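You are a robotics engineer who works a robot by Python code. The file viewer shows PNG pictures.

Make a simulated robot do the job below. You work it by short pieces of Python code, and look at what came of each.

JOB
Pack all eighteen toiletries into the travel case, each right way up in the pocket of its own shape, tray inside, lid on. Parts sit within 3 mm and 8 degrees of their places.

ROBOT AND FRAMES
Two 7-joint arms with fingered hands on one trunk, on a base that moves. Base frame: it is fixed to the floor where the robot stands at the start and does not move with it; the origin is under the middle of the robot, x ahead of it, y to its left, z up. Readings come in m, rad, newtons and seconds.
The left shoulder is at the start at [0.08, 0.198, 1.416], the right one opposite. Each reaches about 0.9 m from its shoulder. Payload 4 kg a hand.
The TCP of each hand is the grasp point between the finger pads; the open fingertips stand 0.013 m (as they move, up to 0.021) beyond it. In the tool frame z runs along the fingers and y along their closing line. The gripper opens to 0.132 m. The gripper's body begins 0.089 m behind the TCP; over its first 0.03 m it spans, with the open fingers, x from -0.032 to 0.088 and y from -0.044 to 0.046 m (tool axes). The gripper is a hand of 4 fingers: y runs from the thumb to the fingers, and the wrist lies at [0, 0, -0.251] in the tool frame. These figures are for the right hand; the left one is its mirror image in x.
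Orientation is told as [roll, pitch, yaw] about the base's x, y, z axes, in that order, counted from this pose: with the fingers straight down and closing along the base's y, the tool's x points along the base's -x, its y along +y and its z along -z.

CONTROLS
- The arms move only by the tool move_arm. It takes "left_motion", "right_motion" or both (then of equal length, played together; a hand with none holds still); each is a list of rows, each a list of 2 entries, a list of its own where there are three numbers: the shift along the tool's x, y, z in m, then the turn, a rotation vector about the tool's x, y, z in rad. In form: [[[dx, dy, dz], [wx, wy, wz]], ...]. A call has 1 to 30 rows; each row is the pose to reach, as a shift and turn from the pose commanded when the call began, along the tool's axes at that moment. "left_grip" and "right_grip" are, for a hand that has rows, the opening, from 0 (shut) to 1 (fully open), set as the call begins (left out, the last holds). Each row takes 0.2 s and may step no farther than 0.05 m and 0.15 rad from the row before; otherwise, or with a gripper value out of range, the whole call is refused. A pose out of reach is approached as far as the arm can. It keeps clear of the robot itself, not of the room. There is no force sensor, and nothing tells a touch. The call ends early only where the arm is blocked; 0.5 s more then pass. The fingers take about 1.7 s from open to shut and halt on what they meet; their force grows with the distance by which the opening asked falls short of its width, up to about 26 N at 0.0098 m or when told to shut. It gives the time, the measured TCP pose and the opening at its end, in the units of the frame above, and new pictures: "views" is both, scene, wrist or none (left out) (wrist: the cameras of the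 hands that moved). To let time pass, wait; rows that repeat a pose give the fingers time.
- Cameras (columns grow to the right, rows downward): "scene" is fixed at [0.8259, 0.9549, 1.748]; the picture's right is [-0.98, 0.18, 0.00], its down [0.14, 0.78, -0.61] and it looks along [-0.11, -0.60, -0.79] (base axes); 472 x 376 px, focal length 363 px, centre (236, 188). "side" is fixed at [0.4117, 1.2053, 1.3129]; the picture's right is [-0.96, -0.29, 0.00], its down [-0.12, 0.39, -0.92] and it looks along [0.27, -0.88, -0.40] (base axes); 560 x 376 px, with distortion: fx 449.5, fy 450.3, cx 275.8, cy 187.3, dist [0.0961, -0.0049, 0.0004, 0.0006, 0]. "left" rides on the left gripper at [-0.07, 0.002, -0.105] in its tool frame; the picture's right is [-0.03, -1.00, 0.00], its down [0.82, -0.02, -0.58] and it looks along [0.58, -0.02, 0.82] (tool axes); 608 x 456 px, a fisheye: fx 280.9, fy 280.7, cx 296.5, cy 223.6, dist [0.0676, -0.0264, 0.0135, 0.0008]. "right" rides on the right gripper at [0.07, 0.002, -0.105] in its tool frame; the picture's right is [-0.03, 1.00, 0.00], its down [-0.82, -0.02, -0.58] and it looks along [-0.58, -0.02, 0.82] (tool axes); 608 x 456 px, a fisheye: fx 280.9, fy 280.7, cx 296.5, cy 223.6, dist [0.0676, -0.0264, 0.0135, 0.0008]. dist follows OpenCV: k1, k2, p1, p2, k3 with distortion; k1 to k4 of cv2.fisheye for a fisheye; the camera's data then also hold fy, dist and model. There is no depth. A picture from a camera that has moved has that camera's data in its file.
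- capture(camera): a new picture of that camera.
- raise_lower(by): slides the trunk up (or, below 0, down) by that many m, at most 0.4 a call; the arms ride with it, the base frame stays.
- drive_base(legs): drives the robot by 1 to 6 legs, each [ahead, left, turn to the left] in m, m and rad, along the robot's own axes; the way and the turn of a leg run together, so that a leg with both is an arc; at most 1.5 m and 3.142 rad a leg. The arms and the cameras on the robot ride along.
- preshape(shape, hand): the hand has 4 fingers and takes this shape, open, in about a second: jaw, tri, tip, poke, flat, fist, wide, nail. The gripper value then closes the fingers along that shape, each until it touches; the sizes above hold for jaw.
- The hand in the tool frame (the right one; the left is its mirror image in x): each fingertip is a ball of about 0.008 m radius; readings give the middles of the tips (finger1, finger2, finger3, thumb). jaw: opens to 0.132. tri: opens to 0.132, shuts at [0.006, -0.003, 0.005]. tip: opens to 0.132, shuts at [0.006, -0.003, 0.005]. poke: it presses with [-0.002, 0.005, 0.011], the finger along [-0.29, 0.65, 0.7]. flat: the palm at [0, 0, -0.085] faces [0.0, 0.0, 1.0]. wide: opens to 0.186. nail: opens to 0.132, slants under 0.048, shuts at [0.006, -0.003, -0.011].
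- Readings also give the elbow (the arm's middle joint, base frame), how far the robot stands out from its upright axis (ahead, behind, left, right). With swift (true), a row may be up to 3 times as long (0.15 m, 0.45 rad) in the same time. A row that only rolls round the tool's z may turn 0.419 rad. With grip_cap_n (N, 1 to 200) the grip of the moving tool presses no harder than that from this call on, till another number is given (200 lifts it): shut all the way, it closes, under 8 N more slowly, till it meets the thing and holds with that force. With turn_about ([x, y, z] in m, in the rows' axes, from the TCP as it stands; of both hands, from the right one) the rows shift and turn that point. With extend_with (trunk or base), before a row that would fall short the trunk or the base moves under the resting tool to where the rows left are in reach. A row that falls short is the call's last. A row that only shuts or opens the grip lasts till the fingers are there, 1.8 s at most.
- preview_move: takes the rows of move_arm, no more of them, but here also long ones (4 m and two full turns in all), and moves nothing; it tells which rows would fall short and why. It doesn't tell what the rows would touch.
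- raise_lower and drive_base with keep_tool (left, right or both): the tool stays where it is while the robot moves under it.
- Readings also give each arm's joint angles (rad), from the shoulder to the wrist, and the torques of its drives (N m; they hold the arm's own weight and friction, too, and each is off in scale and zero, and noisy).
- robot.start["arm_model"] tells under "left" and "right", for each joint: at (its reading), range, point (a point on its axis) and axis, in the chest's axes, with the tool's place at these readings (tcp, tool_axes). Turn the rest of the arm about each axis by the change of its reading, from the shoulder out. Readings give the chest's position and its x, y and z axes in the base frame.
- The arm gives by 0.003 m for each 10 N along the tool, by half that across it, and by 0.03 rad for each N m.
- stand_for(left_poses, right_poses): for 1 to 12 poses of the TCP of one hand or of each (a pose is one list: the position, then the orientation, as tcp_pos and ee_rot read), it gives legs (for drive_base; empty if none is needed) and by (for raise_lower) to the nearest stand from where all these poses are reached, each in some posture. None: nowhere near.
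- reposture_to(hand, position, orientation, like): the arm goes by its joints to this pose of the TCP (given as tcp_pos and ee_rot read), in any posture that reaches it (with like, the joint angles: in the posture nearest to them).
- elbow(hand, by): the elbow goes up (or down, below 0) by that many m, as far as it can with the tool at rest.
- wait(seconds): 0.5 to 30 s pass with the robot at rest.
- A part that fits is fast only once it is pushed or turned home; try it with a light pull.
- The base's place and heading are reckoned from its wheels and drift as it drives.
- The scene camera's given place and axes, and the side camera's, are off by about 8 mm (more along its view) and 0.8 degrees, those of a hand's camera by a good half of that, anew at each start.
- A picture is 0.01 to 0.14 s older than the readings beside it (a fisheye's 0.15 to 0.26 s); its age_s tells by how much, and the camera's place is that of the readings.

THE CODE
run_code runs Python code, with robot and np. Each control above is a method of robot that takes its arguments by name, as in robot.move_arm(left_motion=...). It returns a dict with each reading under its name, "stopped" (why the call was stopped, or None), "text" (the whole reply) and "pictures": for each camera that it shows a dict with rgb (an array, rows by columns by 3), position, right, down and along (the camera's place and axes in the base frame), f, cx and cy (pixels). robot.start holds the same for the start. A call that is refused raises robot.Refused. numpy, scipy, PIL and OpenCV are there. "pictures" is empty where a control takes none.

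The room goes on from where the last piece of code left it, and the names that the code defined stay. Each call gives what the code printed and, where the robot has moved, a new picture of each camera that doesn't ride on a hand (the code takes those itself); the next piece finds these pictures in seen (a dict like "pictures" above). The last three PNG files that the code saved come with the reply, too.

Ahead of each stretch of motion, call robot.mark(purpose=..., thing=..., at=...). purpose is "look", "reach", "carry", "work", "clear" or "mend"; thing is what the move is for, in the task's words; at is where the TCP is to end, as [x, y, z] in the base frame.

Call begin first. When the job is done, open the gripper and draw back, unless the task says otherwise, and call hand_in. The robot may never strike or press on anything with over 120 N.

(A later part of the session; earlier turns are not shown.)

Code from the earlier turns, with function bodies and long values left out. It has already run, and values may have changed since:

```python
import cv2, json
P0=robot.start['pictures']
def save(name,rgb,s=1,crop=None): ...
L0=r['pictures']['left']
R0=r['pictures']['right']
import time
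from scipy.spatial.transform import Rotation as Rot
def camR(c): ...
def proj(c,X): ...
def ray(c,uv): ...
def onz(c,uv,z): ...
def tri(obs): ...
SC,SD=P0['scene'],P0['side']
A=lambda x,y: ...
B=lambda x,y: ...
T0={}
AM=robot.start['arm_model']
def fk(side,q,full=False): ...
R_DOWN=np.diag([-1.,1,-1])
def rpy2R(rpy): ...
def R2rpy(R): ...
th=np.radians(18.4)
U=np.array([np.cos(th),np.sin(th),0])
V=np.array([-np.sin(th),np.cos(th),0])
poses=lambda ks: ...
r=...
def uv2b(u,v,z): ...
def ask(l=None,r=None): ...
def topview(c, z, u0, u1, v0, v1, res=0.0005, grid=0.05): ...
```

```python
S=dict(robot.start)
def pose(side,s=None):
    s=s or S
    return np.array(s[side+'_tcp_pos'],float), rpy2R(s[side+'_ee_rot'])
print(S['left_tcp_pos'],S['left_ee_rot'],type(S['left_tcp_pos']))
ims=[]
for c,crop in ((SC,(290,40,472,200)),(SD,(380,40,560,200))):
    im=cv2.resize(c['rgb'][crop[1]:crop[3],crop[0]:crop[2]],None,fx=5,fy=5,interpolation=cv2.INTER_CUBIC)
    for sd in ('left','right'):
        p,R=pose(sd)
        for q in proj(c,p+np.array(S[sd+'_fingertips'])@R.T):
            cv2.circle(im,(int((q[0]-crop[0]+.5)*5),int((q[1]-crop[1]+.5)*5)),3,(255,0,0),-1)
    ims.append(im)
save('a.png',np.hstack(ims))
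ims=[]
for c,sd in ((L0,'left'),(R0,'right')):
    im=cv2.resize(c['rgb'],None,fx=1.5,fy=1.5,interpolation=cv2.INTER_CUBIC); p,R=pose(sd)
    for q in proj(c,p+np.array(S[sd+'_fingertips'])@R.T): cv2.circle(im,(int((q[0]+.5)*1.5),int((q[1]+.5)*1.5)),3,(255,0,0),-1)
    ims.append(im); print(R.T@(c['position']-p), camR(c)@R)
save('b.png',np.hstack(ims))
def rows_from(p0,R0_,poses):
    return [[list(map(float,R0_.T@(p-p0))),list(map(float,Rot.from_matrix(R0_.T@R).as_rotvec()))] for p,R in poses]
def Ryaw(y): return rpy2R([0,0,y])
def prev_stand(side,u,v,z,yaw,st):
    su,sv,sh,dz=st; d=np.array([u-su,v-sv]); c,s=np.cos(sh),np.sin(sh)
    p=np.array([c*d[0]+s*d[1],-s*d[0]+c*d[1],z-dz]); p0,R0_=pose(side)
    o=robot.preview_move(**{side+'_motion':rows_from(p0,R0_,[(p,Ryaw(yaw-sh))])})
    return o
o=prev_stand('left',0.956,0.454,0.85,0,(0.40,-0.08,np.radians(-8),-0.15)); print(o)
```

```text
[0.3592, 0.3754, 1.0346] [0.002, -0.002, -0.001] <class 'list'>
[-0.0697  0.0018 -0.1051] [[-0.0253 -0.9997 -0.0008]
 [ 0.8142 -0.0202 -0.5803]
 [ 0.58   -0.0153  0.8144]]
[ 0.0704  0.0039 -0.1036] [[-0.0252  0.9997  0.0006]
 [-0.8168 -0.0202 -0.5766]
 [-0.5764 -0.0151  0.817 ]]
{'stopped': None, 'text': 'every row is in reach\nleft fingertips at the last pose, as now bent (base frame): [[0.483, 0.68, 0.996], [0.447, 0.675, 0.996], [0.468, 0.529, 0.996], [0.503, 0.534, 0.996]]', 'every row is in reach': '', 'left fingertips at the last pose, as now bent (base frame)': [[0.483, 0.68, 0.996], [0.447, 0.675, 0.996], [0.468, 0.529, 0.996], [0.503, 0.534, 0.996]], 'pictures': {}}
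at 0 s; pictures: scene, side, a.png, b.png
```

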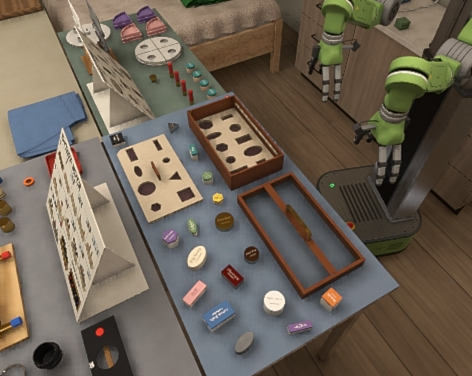

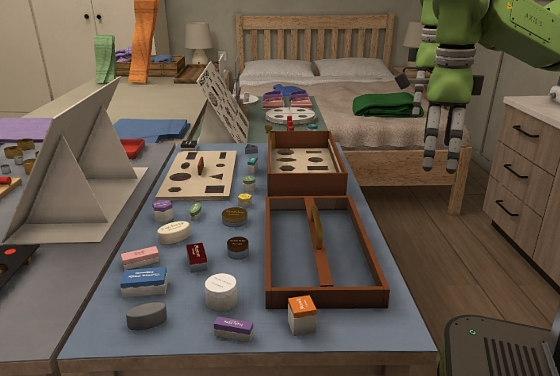

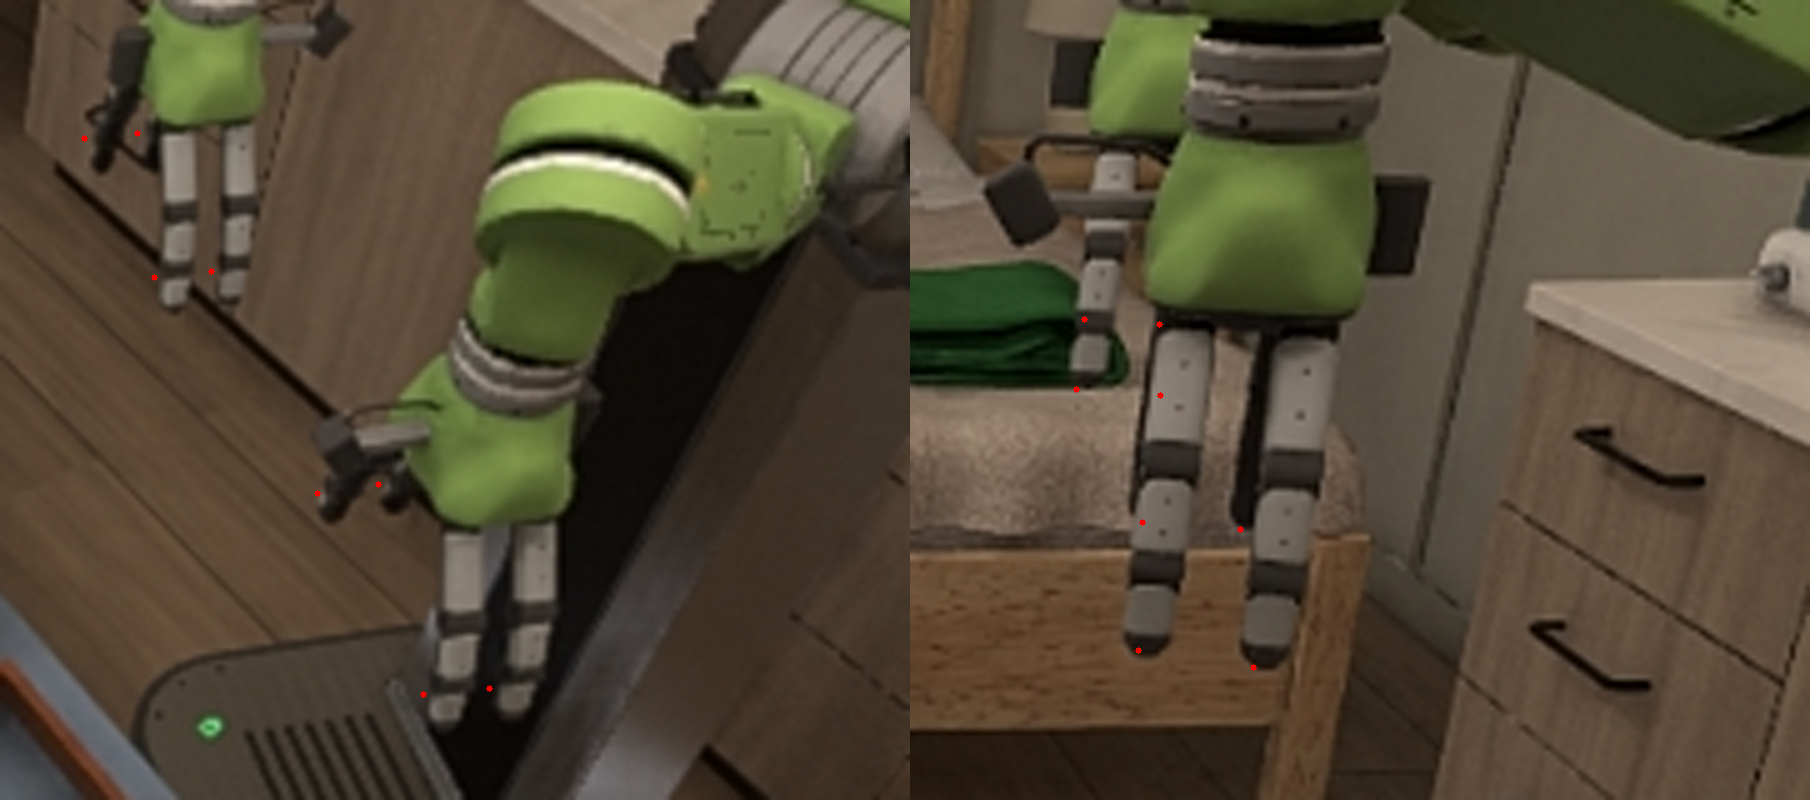

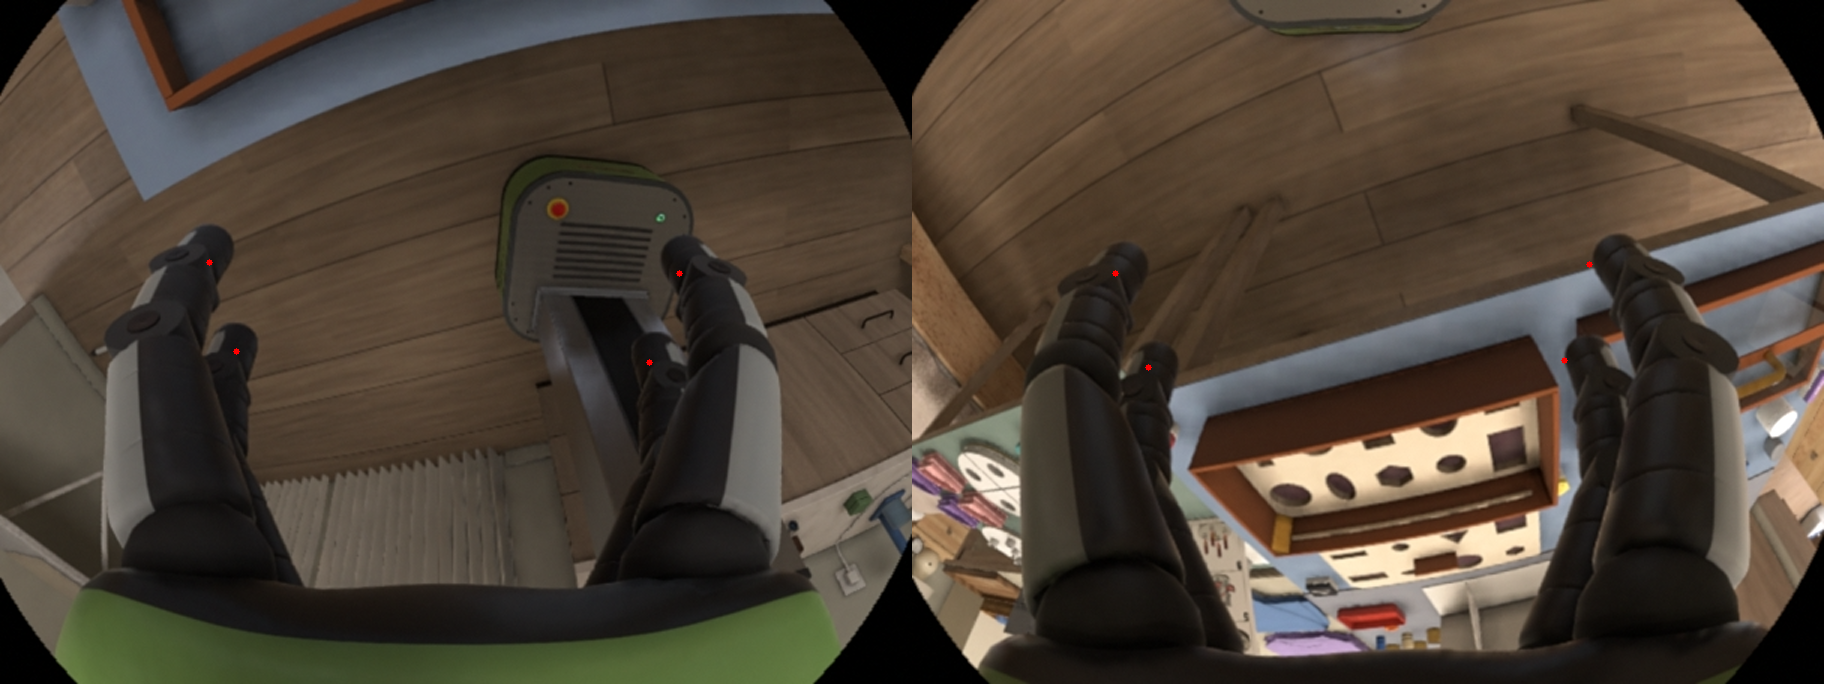

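```python
def to_rb(u,v,z,yaw,st):
    su,sv,sh,dz=st; d=np.array([u-su,v-sv]); c,s=np.cos(sh),np.sin(sh)
    return np.array([c*d[0]+s*d[1],-s*d[0]+c*d[1],z-dz]),Ryaw(np.radians(yaw)-sh)
def prev2(l,r,st):
    kw={}
    n=max(len(l),len(r)); l=l+[l[-1]]*(n-len(l)); r=r+[r[-1]]*(n-len(r))
    for sd,ps in (('left',l),('right',r)):
        p0,R0_=pose(sd); kw[sd+'_motion']=rows_from(p0,R0_,[to_rb(*p,st) for p in ps])
    o=robot.preview_move(**kw); return o['text'].split('\nleft fingertips')[0]
for st in [(0.40,-0.10,np.radians(-8),-0.1),(0.38,-0.10,np.radians(-8),-0.15),(0.42,-0.10,np.radians(-8),-0.05)]:
    print(st)
    park=(0.70,-0.55,1.03,-50); parkl=(0.85,0.3,1.03,0)
    for l in [(0.95,0.43,0.845,0),(1.0,0.27,0.845,0),(0.62,-0.255,0.89,0),(0.62,-0.255,0.89,-90),(0.63,-0.2,0.85,-90),(0.63,-0.2,0.85,0),(0.63,-0.02,0.85,0),(0.63,-0.02,0.85,-90),(0.63,-0.02,0.85,90),(0.67,0.24,0.89,0)]:
        print(' L',l,prev2([parkl,(l[0],l[1],0.98,l[3]),l],[park],st))
    for r in [(1.0,-0.345,0.845,0),(0.56,-0.37,0.845,0),(0.56,-0.37,0.845,-90),(0.63,-0.265,0.85,0),(0.63,-0.265,0.85,90),(0.63,-0.02,0.89,0),(0.94,-0.145,0.87,0)]:
        print(' R',r,prev2([parkl],[(r[0],r[1],0.98,r[3]),r],st))
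```

```text
its end (1 is at the shoulder); short by 0.108 m and 0.087 rad; no clear posture reaches the last pose from here; it does with the base -0.1 m ahead and 0.0 to the left; it does with the tool turned by [0.209, -0.157, 0.0] rad about the base axes; with extend_with the robot looks for a place from which the rows are in reach)
(0.42, -0.1, np.float64(-0.13962634015954636), -0.05)
 L (0.95, 0.43, 0.845, 0) right hand would fall short: row 1, 2, 3 (row 1: the arm would meet the robot's body; short by 0.182 m and 0.297 rad; no clear posture reaches the last pose from here; it does with the base 0.071 m ahead and 0.071 to the left; it does with the tool turned by [0.192, -0.175, 0.0] rad about the base axes; with extend_with the robot looks for a place from which the rows are in reach)
 L (1.0, 0.27, 0.845, 0) right hand would fall short: row 1, 2, 3 (row 1: the arm would meet the robot's body; short by 0.182 m and 0.297 rad; no clear posture reaches the last pose from here; it does with the base 0.071 m ahead and 0.071 to the left; it does with the tool turned by [0.192, -0.175, 0.0] rad about the base axes; with extend_with the robot looks for a place from which the rows are in reach)
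 L (0.62, -0.255, 0.89, 0) left hand would fall short: row 2, 3 (row 2: the arm would meet the robot's body; short by 0.532 m and 0.0 rad; no clear posture reaches the last pose from here; it does with the base -0.071 m ahead and 0.071 to the left and the trunk moved by -0.15; with extend_with the robot looks for a place from which the rows are in reach)
right hand would fall short: row 1, 2, 3 (row 1: the arm would meet the robot's body; short by 0.182 m and 0.297 rad; no clear posture reaches the last pose from here; it does with the base 0.071 m ahead and 0.071 to the left; it does with the tool turned by [0.192, -0.175, 0.0] rad about the base axes; with extend_with the robot looks for a place from which the rows are in reach)
 L (0.62, -0.255, 0.89, -90) left hand would fall short: row 2, 3 (row 2: the arm would meet the robot's body; short by 0.533 m and 1.379 rad; no clear posture reaches the last pose from here; it does with the base 0.0 m ahead and 0.1 to the left and the trunk moved by -0.15; it does with the tool turned by [-0.524, -0.07, 0.0] rad about the base axes; with extend_with the robot looks for a place from which the rows are in reach)
right hand would fall short: row 1, 2, 3 (row 1: the arm would meet the robot's body; short by 0.182 m and 0.297 rad; no clear posture reaches the last pose from here; it does with the base 0.071 m ahead and 0.071 to the left; it does with the tool turned by [0.192, -0.175, 0.0] rad about the base axes; with extend_with the robot looks for a place from which the rows are in reach)
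 L (0.63, -0.2, 0.85, -90) left hand would fall short: row 2, 3 (row 2: the arm would meet the robot's body; short by 0.481 m and 1.379 rad; no clear posture reaches the last pose from here; it does with the base 0.0 m ahead and -0.1 to the left; it does with the tool turned by [-0.262, -0.035, 0.0] rad about the base axes; with extend_with the robot looks for a place from which the rows are in reach)
right hand would fall short: row 1, 2, 3 (row 1: the arm would meet the robot's body; short by 0.182 m and 0.297 rad; no clear posture reaches the last pose from here; it does with the base 0.071 m ahead and 0.071 to the left; it does with the tool turned by [0.192, -0.175, 0.0] rad about the base axes; with extend_with the robot looks for a place from which the rows are in reach)
 L (0.63, -0.2, 0.85, 0) left hand would fall short: row 2, 3 (row 2: the arm would meet the robot's body; short by 0.481 m and 0.0 rad; no clear posture reaches the last pose from here; it does with the base 0.0 m ahead and -0.1 to the left; it does with the tool turned by [-0.262, -0.035, 0.0] rad about the base axes; with extend_with the robot looks for a place from which the rows are in reach)
right hand would fall short: row 1, 2, 3 (row 1: the arm would meet the robot's body; short by 0.182 m and 0.297 rad; no clear posture reaches the last pose from here; it does with the base 0.071 m ahead and 0.071 to the left; it does with the tool turned by [0.192, -0.175, 0.0] rad about the base axes; with extend_with the robot looks for a place from which the rows are in reach)
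 L (0.63, -0.02, 0.85, 0) left hand would fall short: row 2, 3 (row 2: the arm would meet the robot's body; short by 0.336 m and 0.0 rad; another posture of the arm reaches the last pose; with extend_with the robot looks for a place from which the rows are in reach)
right hand would fall short: row 1, 2, 3 (row 1: the arm would meet the robot's body; short by 0.182 m and 0.297 rad; no clear posture reaches the last pose from here; it does with the base 0.071 m ahead and 0.071 to the left; it does with the tool turned by [0.192, -0.175, 0.0] rad about the base axes; with extend_with the robot looks for a place from which the rows are in reach)
 L (0.63, -0.02, 0.85, -90) left hand would fall short: row 2, 3 (row 2: the arm would meet the robot's body; short by 0.332 m and 1.344 rad; another posture of the arm reaches the last pose; with extend_with the robot looks for a place from which the rows are in reach)
right hand would fall short: row 1, 2, 3 (row 1: the arm would meet the robot's body; short by 0.182 m and 0.297 rad; no clear posture reaches the last pose from here; it does with the base 0.071 m ahead and 0.071 to the left; it does with the tool turned by [0.192, -0.175, 0.0] rad about the base axes; with extend_with the robot looks for a place from which the rows are in reach)
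 L (0.63, -0.02, 0.85, 90) left hand would fall short: row 2, 3 (row 2: the arm would meet the robot's body; short by 0.337 m and 1.361 rad; another posture of the arm reaches the last pose; with extend_with the robot looks for a place from which the rows are in reach)
right hand would fall short: row 1, 2, 3 (row 1: the arm would meet the robot's body; short by 0.182 m and 0.297 rad; no clear posture reaches the last pose from here; it does with the base 0.071 m ahead and 0.071 to the left; it does with the tool turned by [0.192, -0.175, 0.0] rad about the base axes; with extend_with the robot looks for a place from which the rows are in reach)
 L (0.67, 0.24, 0.89, 0) left hand would fall short: row 2, 3 (row 2: the arm would meet the robot's body; short by 0.146 m and 0.0 rad; another posture of the arm reaches the last pose; with extend_with the robot looks for a place from which the rows are in reach)
right hand would fall short: row 1, 2, 3 (row 1: the arm would meet the robot's body; short by 0.182 m and 0.297 rad; no clear posture reaches the last pose from here; it does with the base 0.071 m ahead and 0.071 to the left; it does with the tool turned by [0.192, -0.175, 0.0] rad about the base axes; with extend_with the robot looks for a place from which the rows are in reach)
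 R (1.0, -0.345, 0.845, 0) every row is in reach
 R (0.56, -0.37, 0.845, 0) right hand would fall short: row 1, 2 (row 1: the arm would meet the robot's body; short by 0.048 m and 0.017 rad; no clear posture reaches the last pose from here; it does with the base 0.1 m ahead and 0.0 to the left; it does with the tool turned by [-0.262, -0.035, 0.0] rad about the base axes; with extend_with the robot looks for a place from which the rows are in reach)
 R (0.56, -0.37, 0.845, -90) right hand would fall short: row 1, 2 (row 1: the arm would meet the robot's body; short by 0.05 m and 0.192 rad; no clear posture reaches the last pose from here; it does with the base 0.1 m ahead and 0.0 to the left; it does with the tool turned by [-0.262, -0.035, 0.0] rad about the base axes; with extend_with the robot looks for a place from which the rows are in reach)
 R (0.63, -0.265, 0.85, 0) every row is in reach
 R (0.63, -0.265, 0.85, 90) every row is in reach
 R (0.63, -0.02, 0.89, 0) every row is in reach
 R (0.94, -0.145, 0.87, 0) every row is in reach
at 0 s; pictures: scene, side
```

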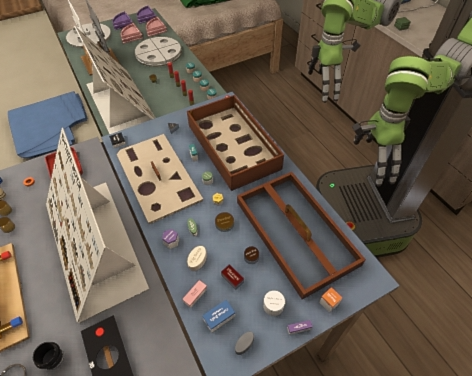

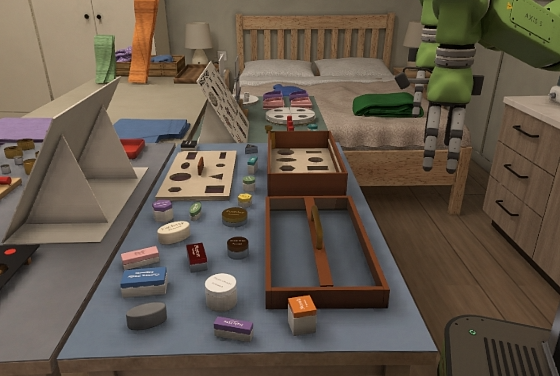

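```python
t0=time.time()
def chk(side,ps,other=None):
    p0,R0_=pose(side); kw={side+'_motion':rows_from(p0,R0_,ps)}
    t=robot.preview_move(**kw)['text']
    if t.startswith('every'): return '.'
    if 'another posture' in t: return 'p'
    if "robot's body" in t: return 'B'
    if 'other arm' in t or 'other hand' in t: return 'O'
    return 'x'
for z in (0.85,0.95,1.03,1.10):
    s=''
    for r in (0.12,0.16,0.2,0.24,0.28,0.32,0.36,0.45,0.52,0.55,0.58,0.61):
        s+=chk('left',[(np.array([0.08+0.4*np.cos(.5),0.198+0.4*np.sin(.5),z]),Ryaw(0)),(np.array([0.08+r*np.cos(.5),0.198+r*np.sin(.5),z]),Ryaw(0))])
    print(z,s,time.time()-t0)
```

```text
0.85 BB........xx 2.3275489807128906
0.95 BBpp........ 4.461307764053345
1.03 BBBBB....... 7.107681512832642
1.1 xxxxxxx..... 10.4116792678833
at 0 s; pictures: scene, side
```

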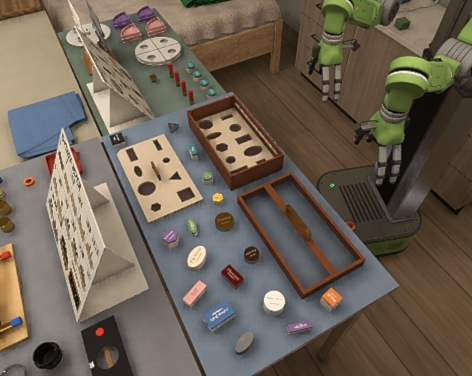

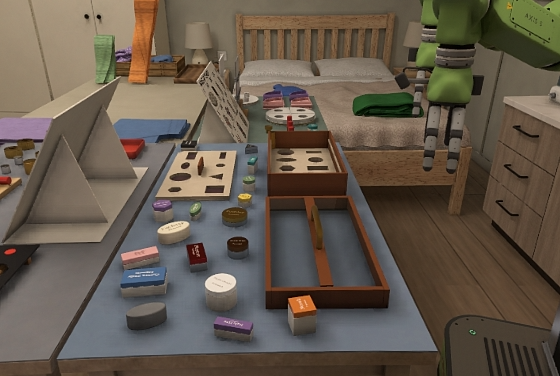

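```python
LOG=[]; VIEWS=[]
def upd(r):
    for k,v in r.items():
        if k not in('pictures',): S[k]=v
    LOG.append({k:v for k,v in r.items() if k not in ('pictures','text')})
    if r.get('stopped'): print('STOPPED:',r['stopped'])
    return r
def snap(side,tag=''):
    r=robot.capture(camera=side); c=dict(r['pictures'][side]); c['side']=side; c['tag']=tag
    c['S']={k:v for k,v in S.items() if k not in ('pictures','arm_model','text')}; c['id']=len(VIEWS); c['cap']={k:v for k,v in r.items() if k!='pictures'}
    VIEWS.append(c); return c
robot.mark(purpose='reach',thing='toiletries and travel case',at=[0.667,0.506,1.035])
r=upd(robot.drive_base(legs=[[0.308,0.131,0.0]])); print(r['text'])
a=snap('left','arrive'); b=snap('right','arrive'); print(a['cap'])
save('a.png',a['rgb'],2); save('b.png',b['rgb'],2)
for c in (a,b):
    p,R=pose(c['side']); print(R.T@(c['position']-p), camR(c)@R)
```

```text
t: 3.6
left_tcp_pos: [0.6621, 0.5068, 1.0349]
left_ee_rot: [0.001, 0.003, 0.002]
left_width: 0.132
left_shape: jaw
left_fingertips: [[-0.0182, 0.0734, 0.0041], [0.0177, 0.0741, 0.0058], [0.0184, -0.0739, 0.0046], [-0.0174, -0.0738, 0.0052]]
left_joint angles: [0.564, -0.688, 1.477, 1.223, 1.145, -2.697, 2.152]
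left_joint torques: [1.18, 6.97, 15.9, 7.16, 0.07, 0.02, 0.03]
left_elbow: [0.4147, 0.3494, 1.1914]
right_tcp_pos: [0.6919, 0.1647, 1.0351]
right_ee_rot: [-0.002, 0.004, 0.005]
right_width: 0.132
right_shape: jaw
right_fingertips: [[0.0188, 0.074, 0.0052], [-0.0183, 0.0745, 0.0049], [-0.0183, -0.0738, 0.0054], [0.019, -0.0741, 0.0061]]
right_joint angles: [-0.644, -0.346, 1.237, 1.164, 1.857, 2.848, 0.93]
right_joint torques: [-1.25, 7.05, 13.05, 7.59, -0.11, 0.12, 0.06]
right_elbow: [0.4607, -0.0085, 1.1786]
trunk travel left (down, up): [-0.822, 0.018]
robot x, y, heading: [0.3031, 0.1286, 0.005]
stands out: [0.456, 0.275, 0.459, 0.312]
chest position: [0.3073, 0.1319, 1.4127]
chest axes: [[1.0, 0.0053, -0.0027], [-0.0053, 1.0, -0.0014], [0.0027, 0.0014, 1.0]]
{'stopped': None, 'text': 'taken', 'taken': ''}
[-0.0691  0.0029 -0.1037] [[-0.0283 -0.9997  0.0002]
 [ 0.8163 -0.0232 -0.5772]
 [ 0.577  -0.0162  0.8166]]
[ 0.0694  0.0026 -0.1033] [[-0.0251  0.9997 -0.0002]
 [-0.8153 -0.0205 -0.5787]
 [-0.5785 -0.0142  0.8155]]
at 4 s; pictures: scene, side, a.png, b.png
```

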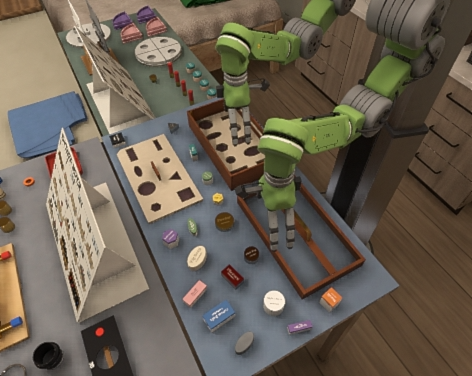

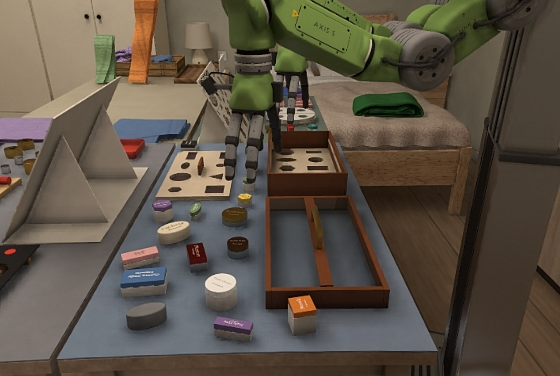

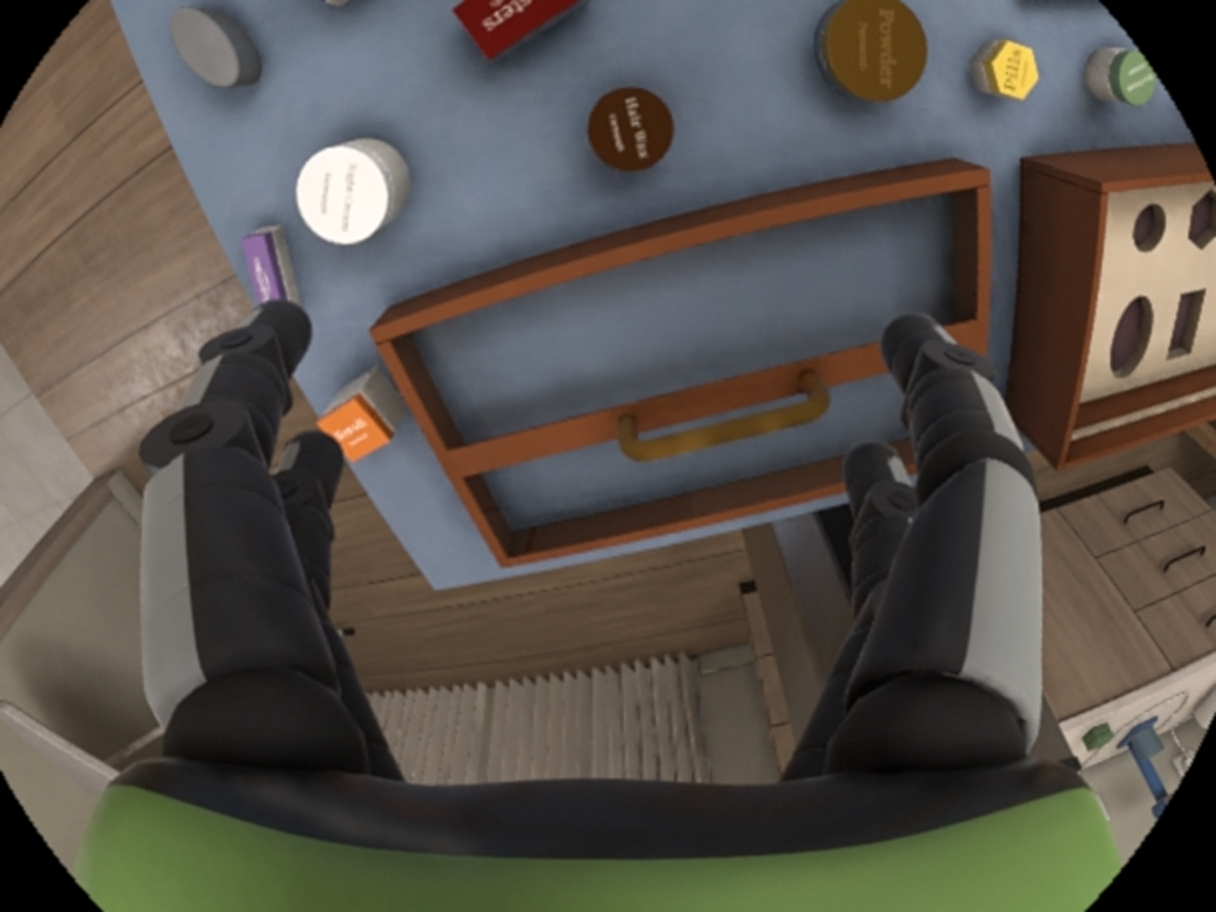

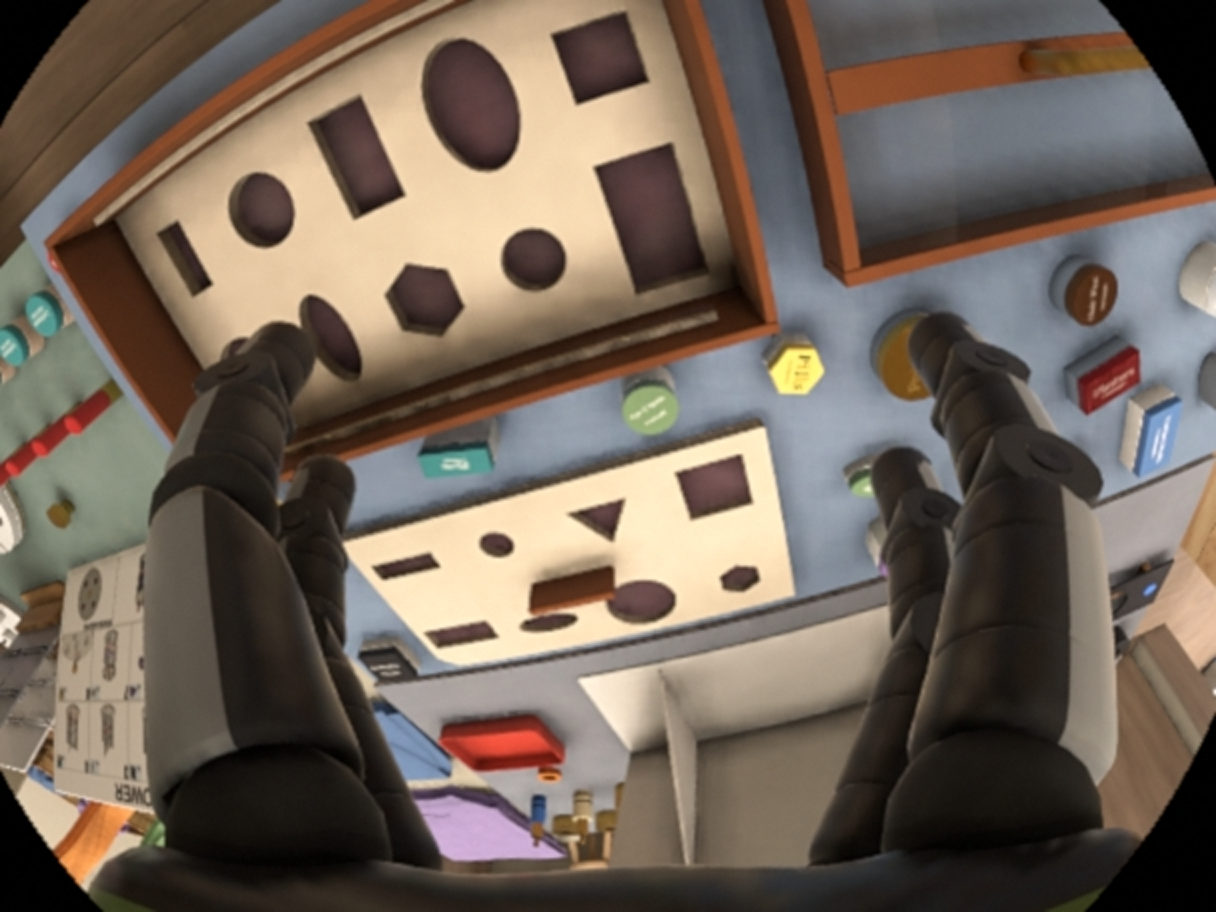

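```python
L1,R1=VIEWS[0],VIEWS[1]
save('a.png',R1['rgb'],5,(60,0,400,200))
save('b.png',topview(R1,0.842,0.54,1.08,-0.42,0.2,0.0005))
save('c.png',topview(L1,0.842,0.52,1.0,-0.2,0.52,0.0005))
```

```text
at 4 s; pictures: a.png, b.png, c.png
```

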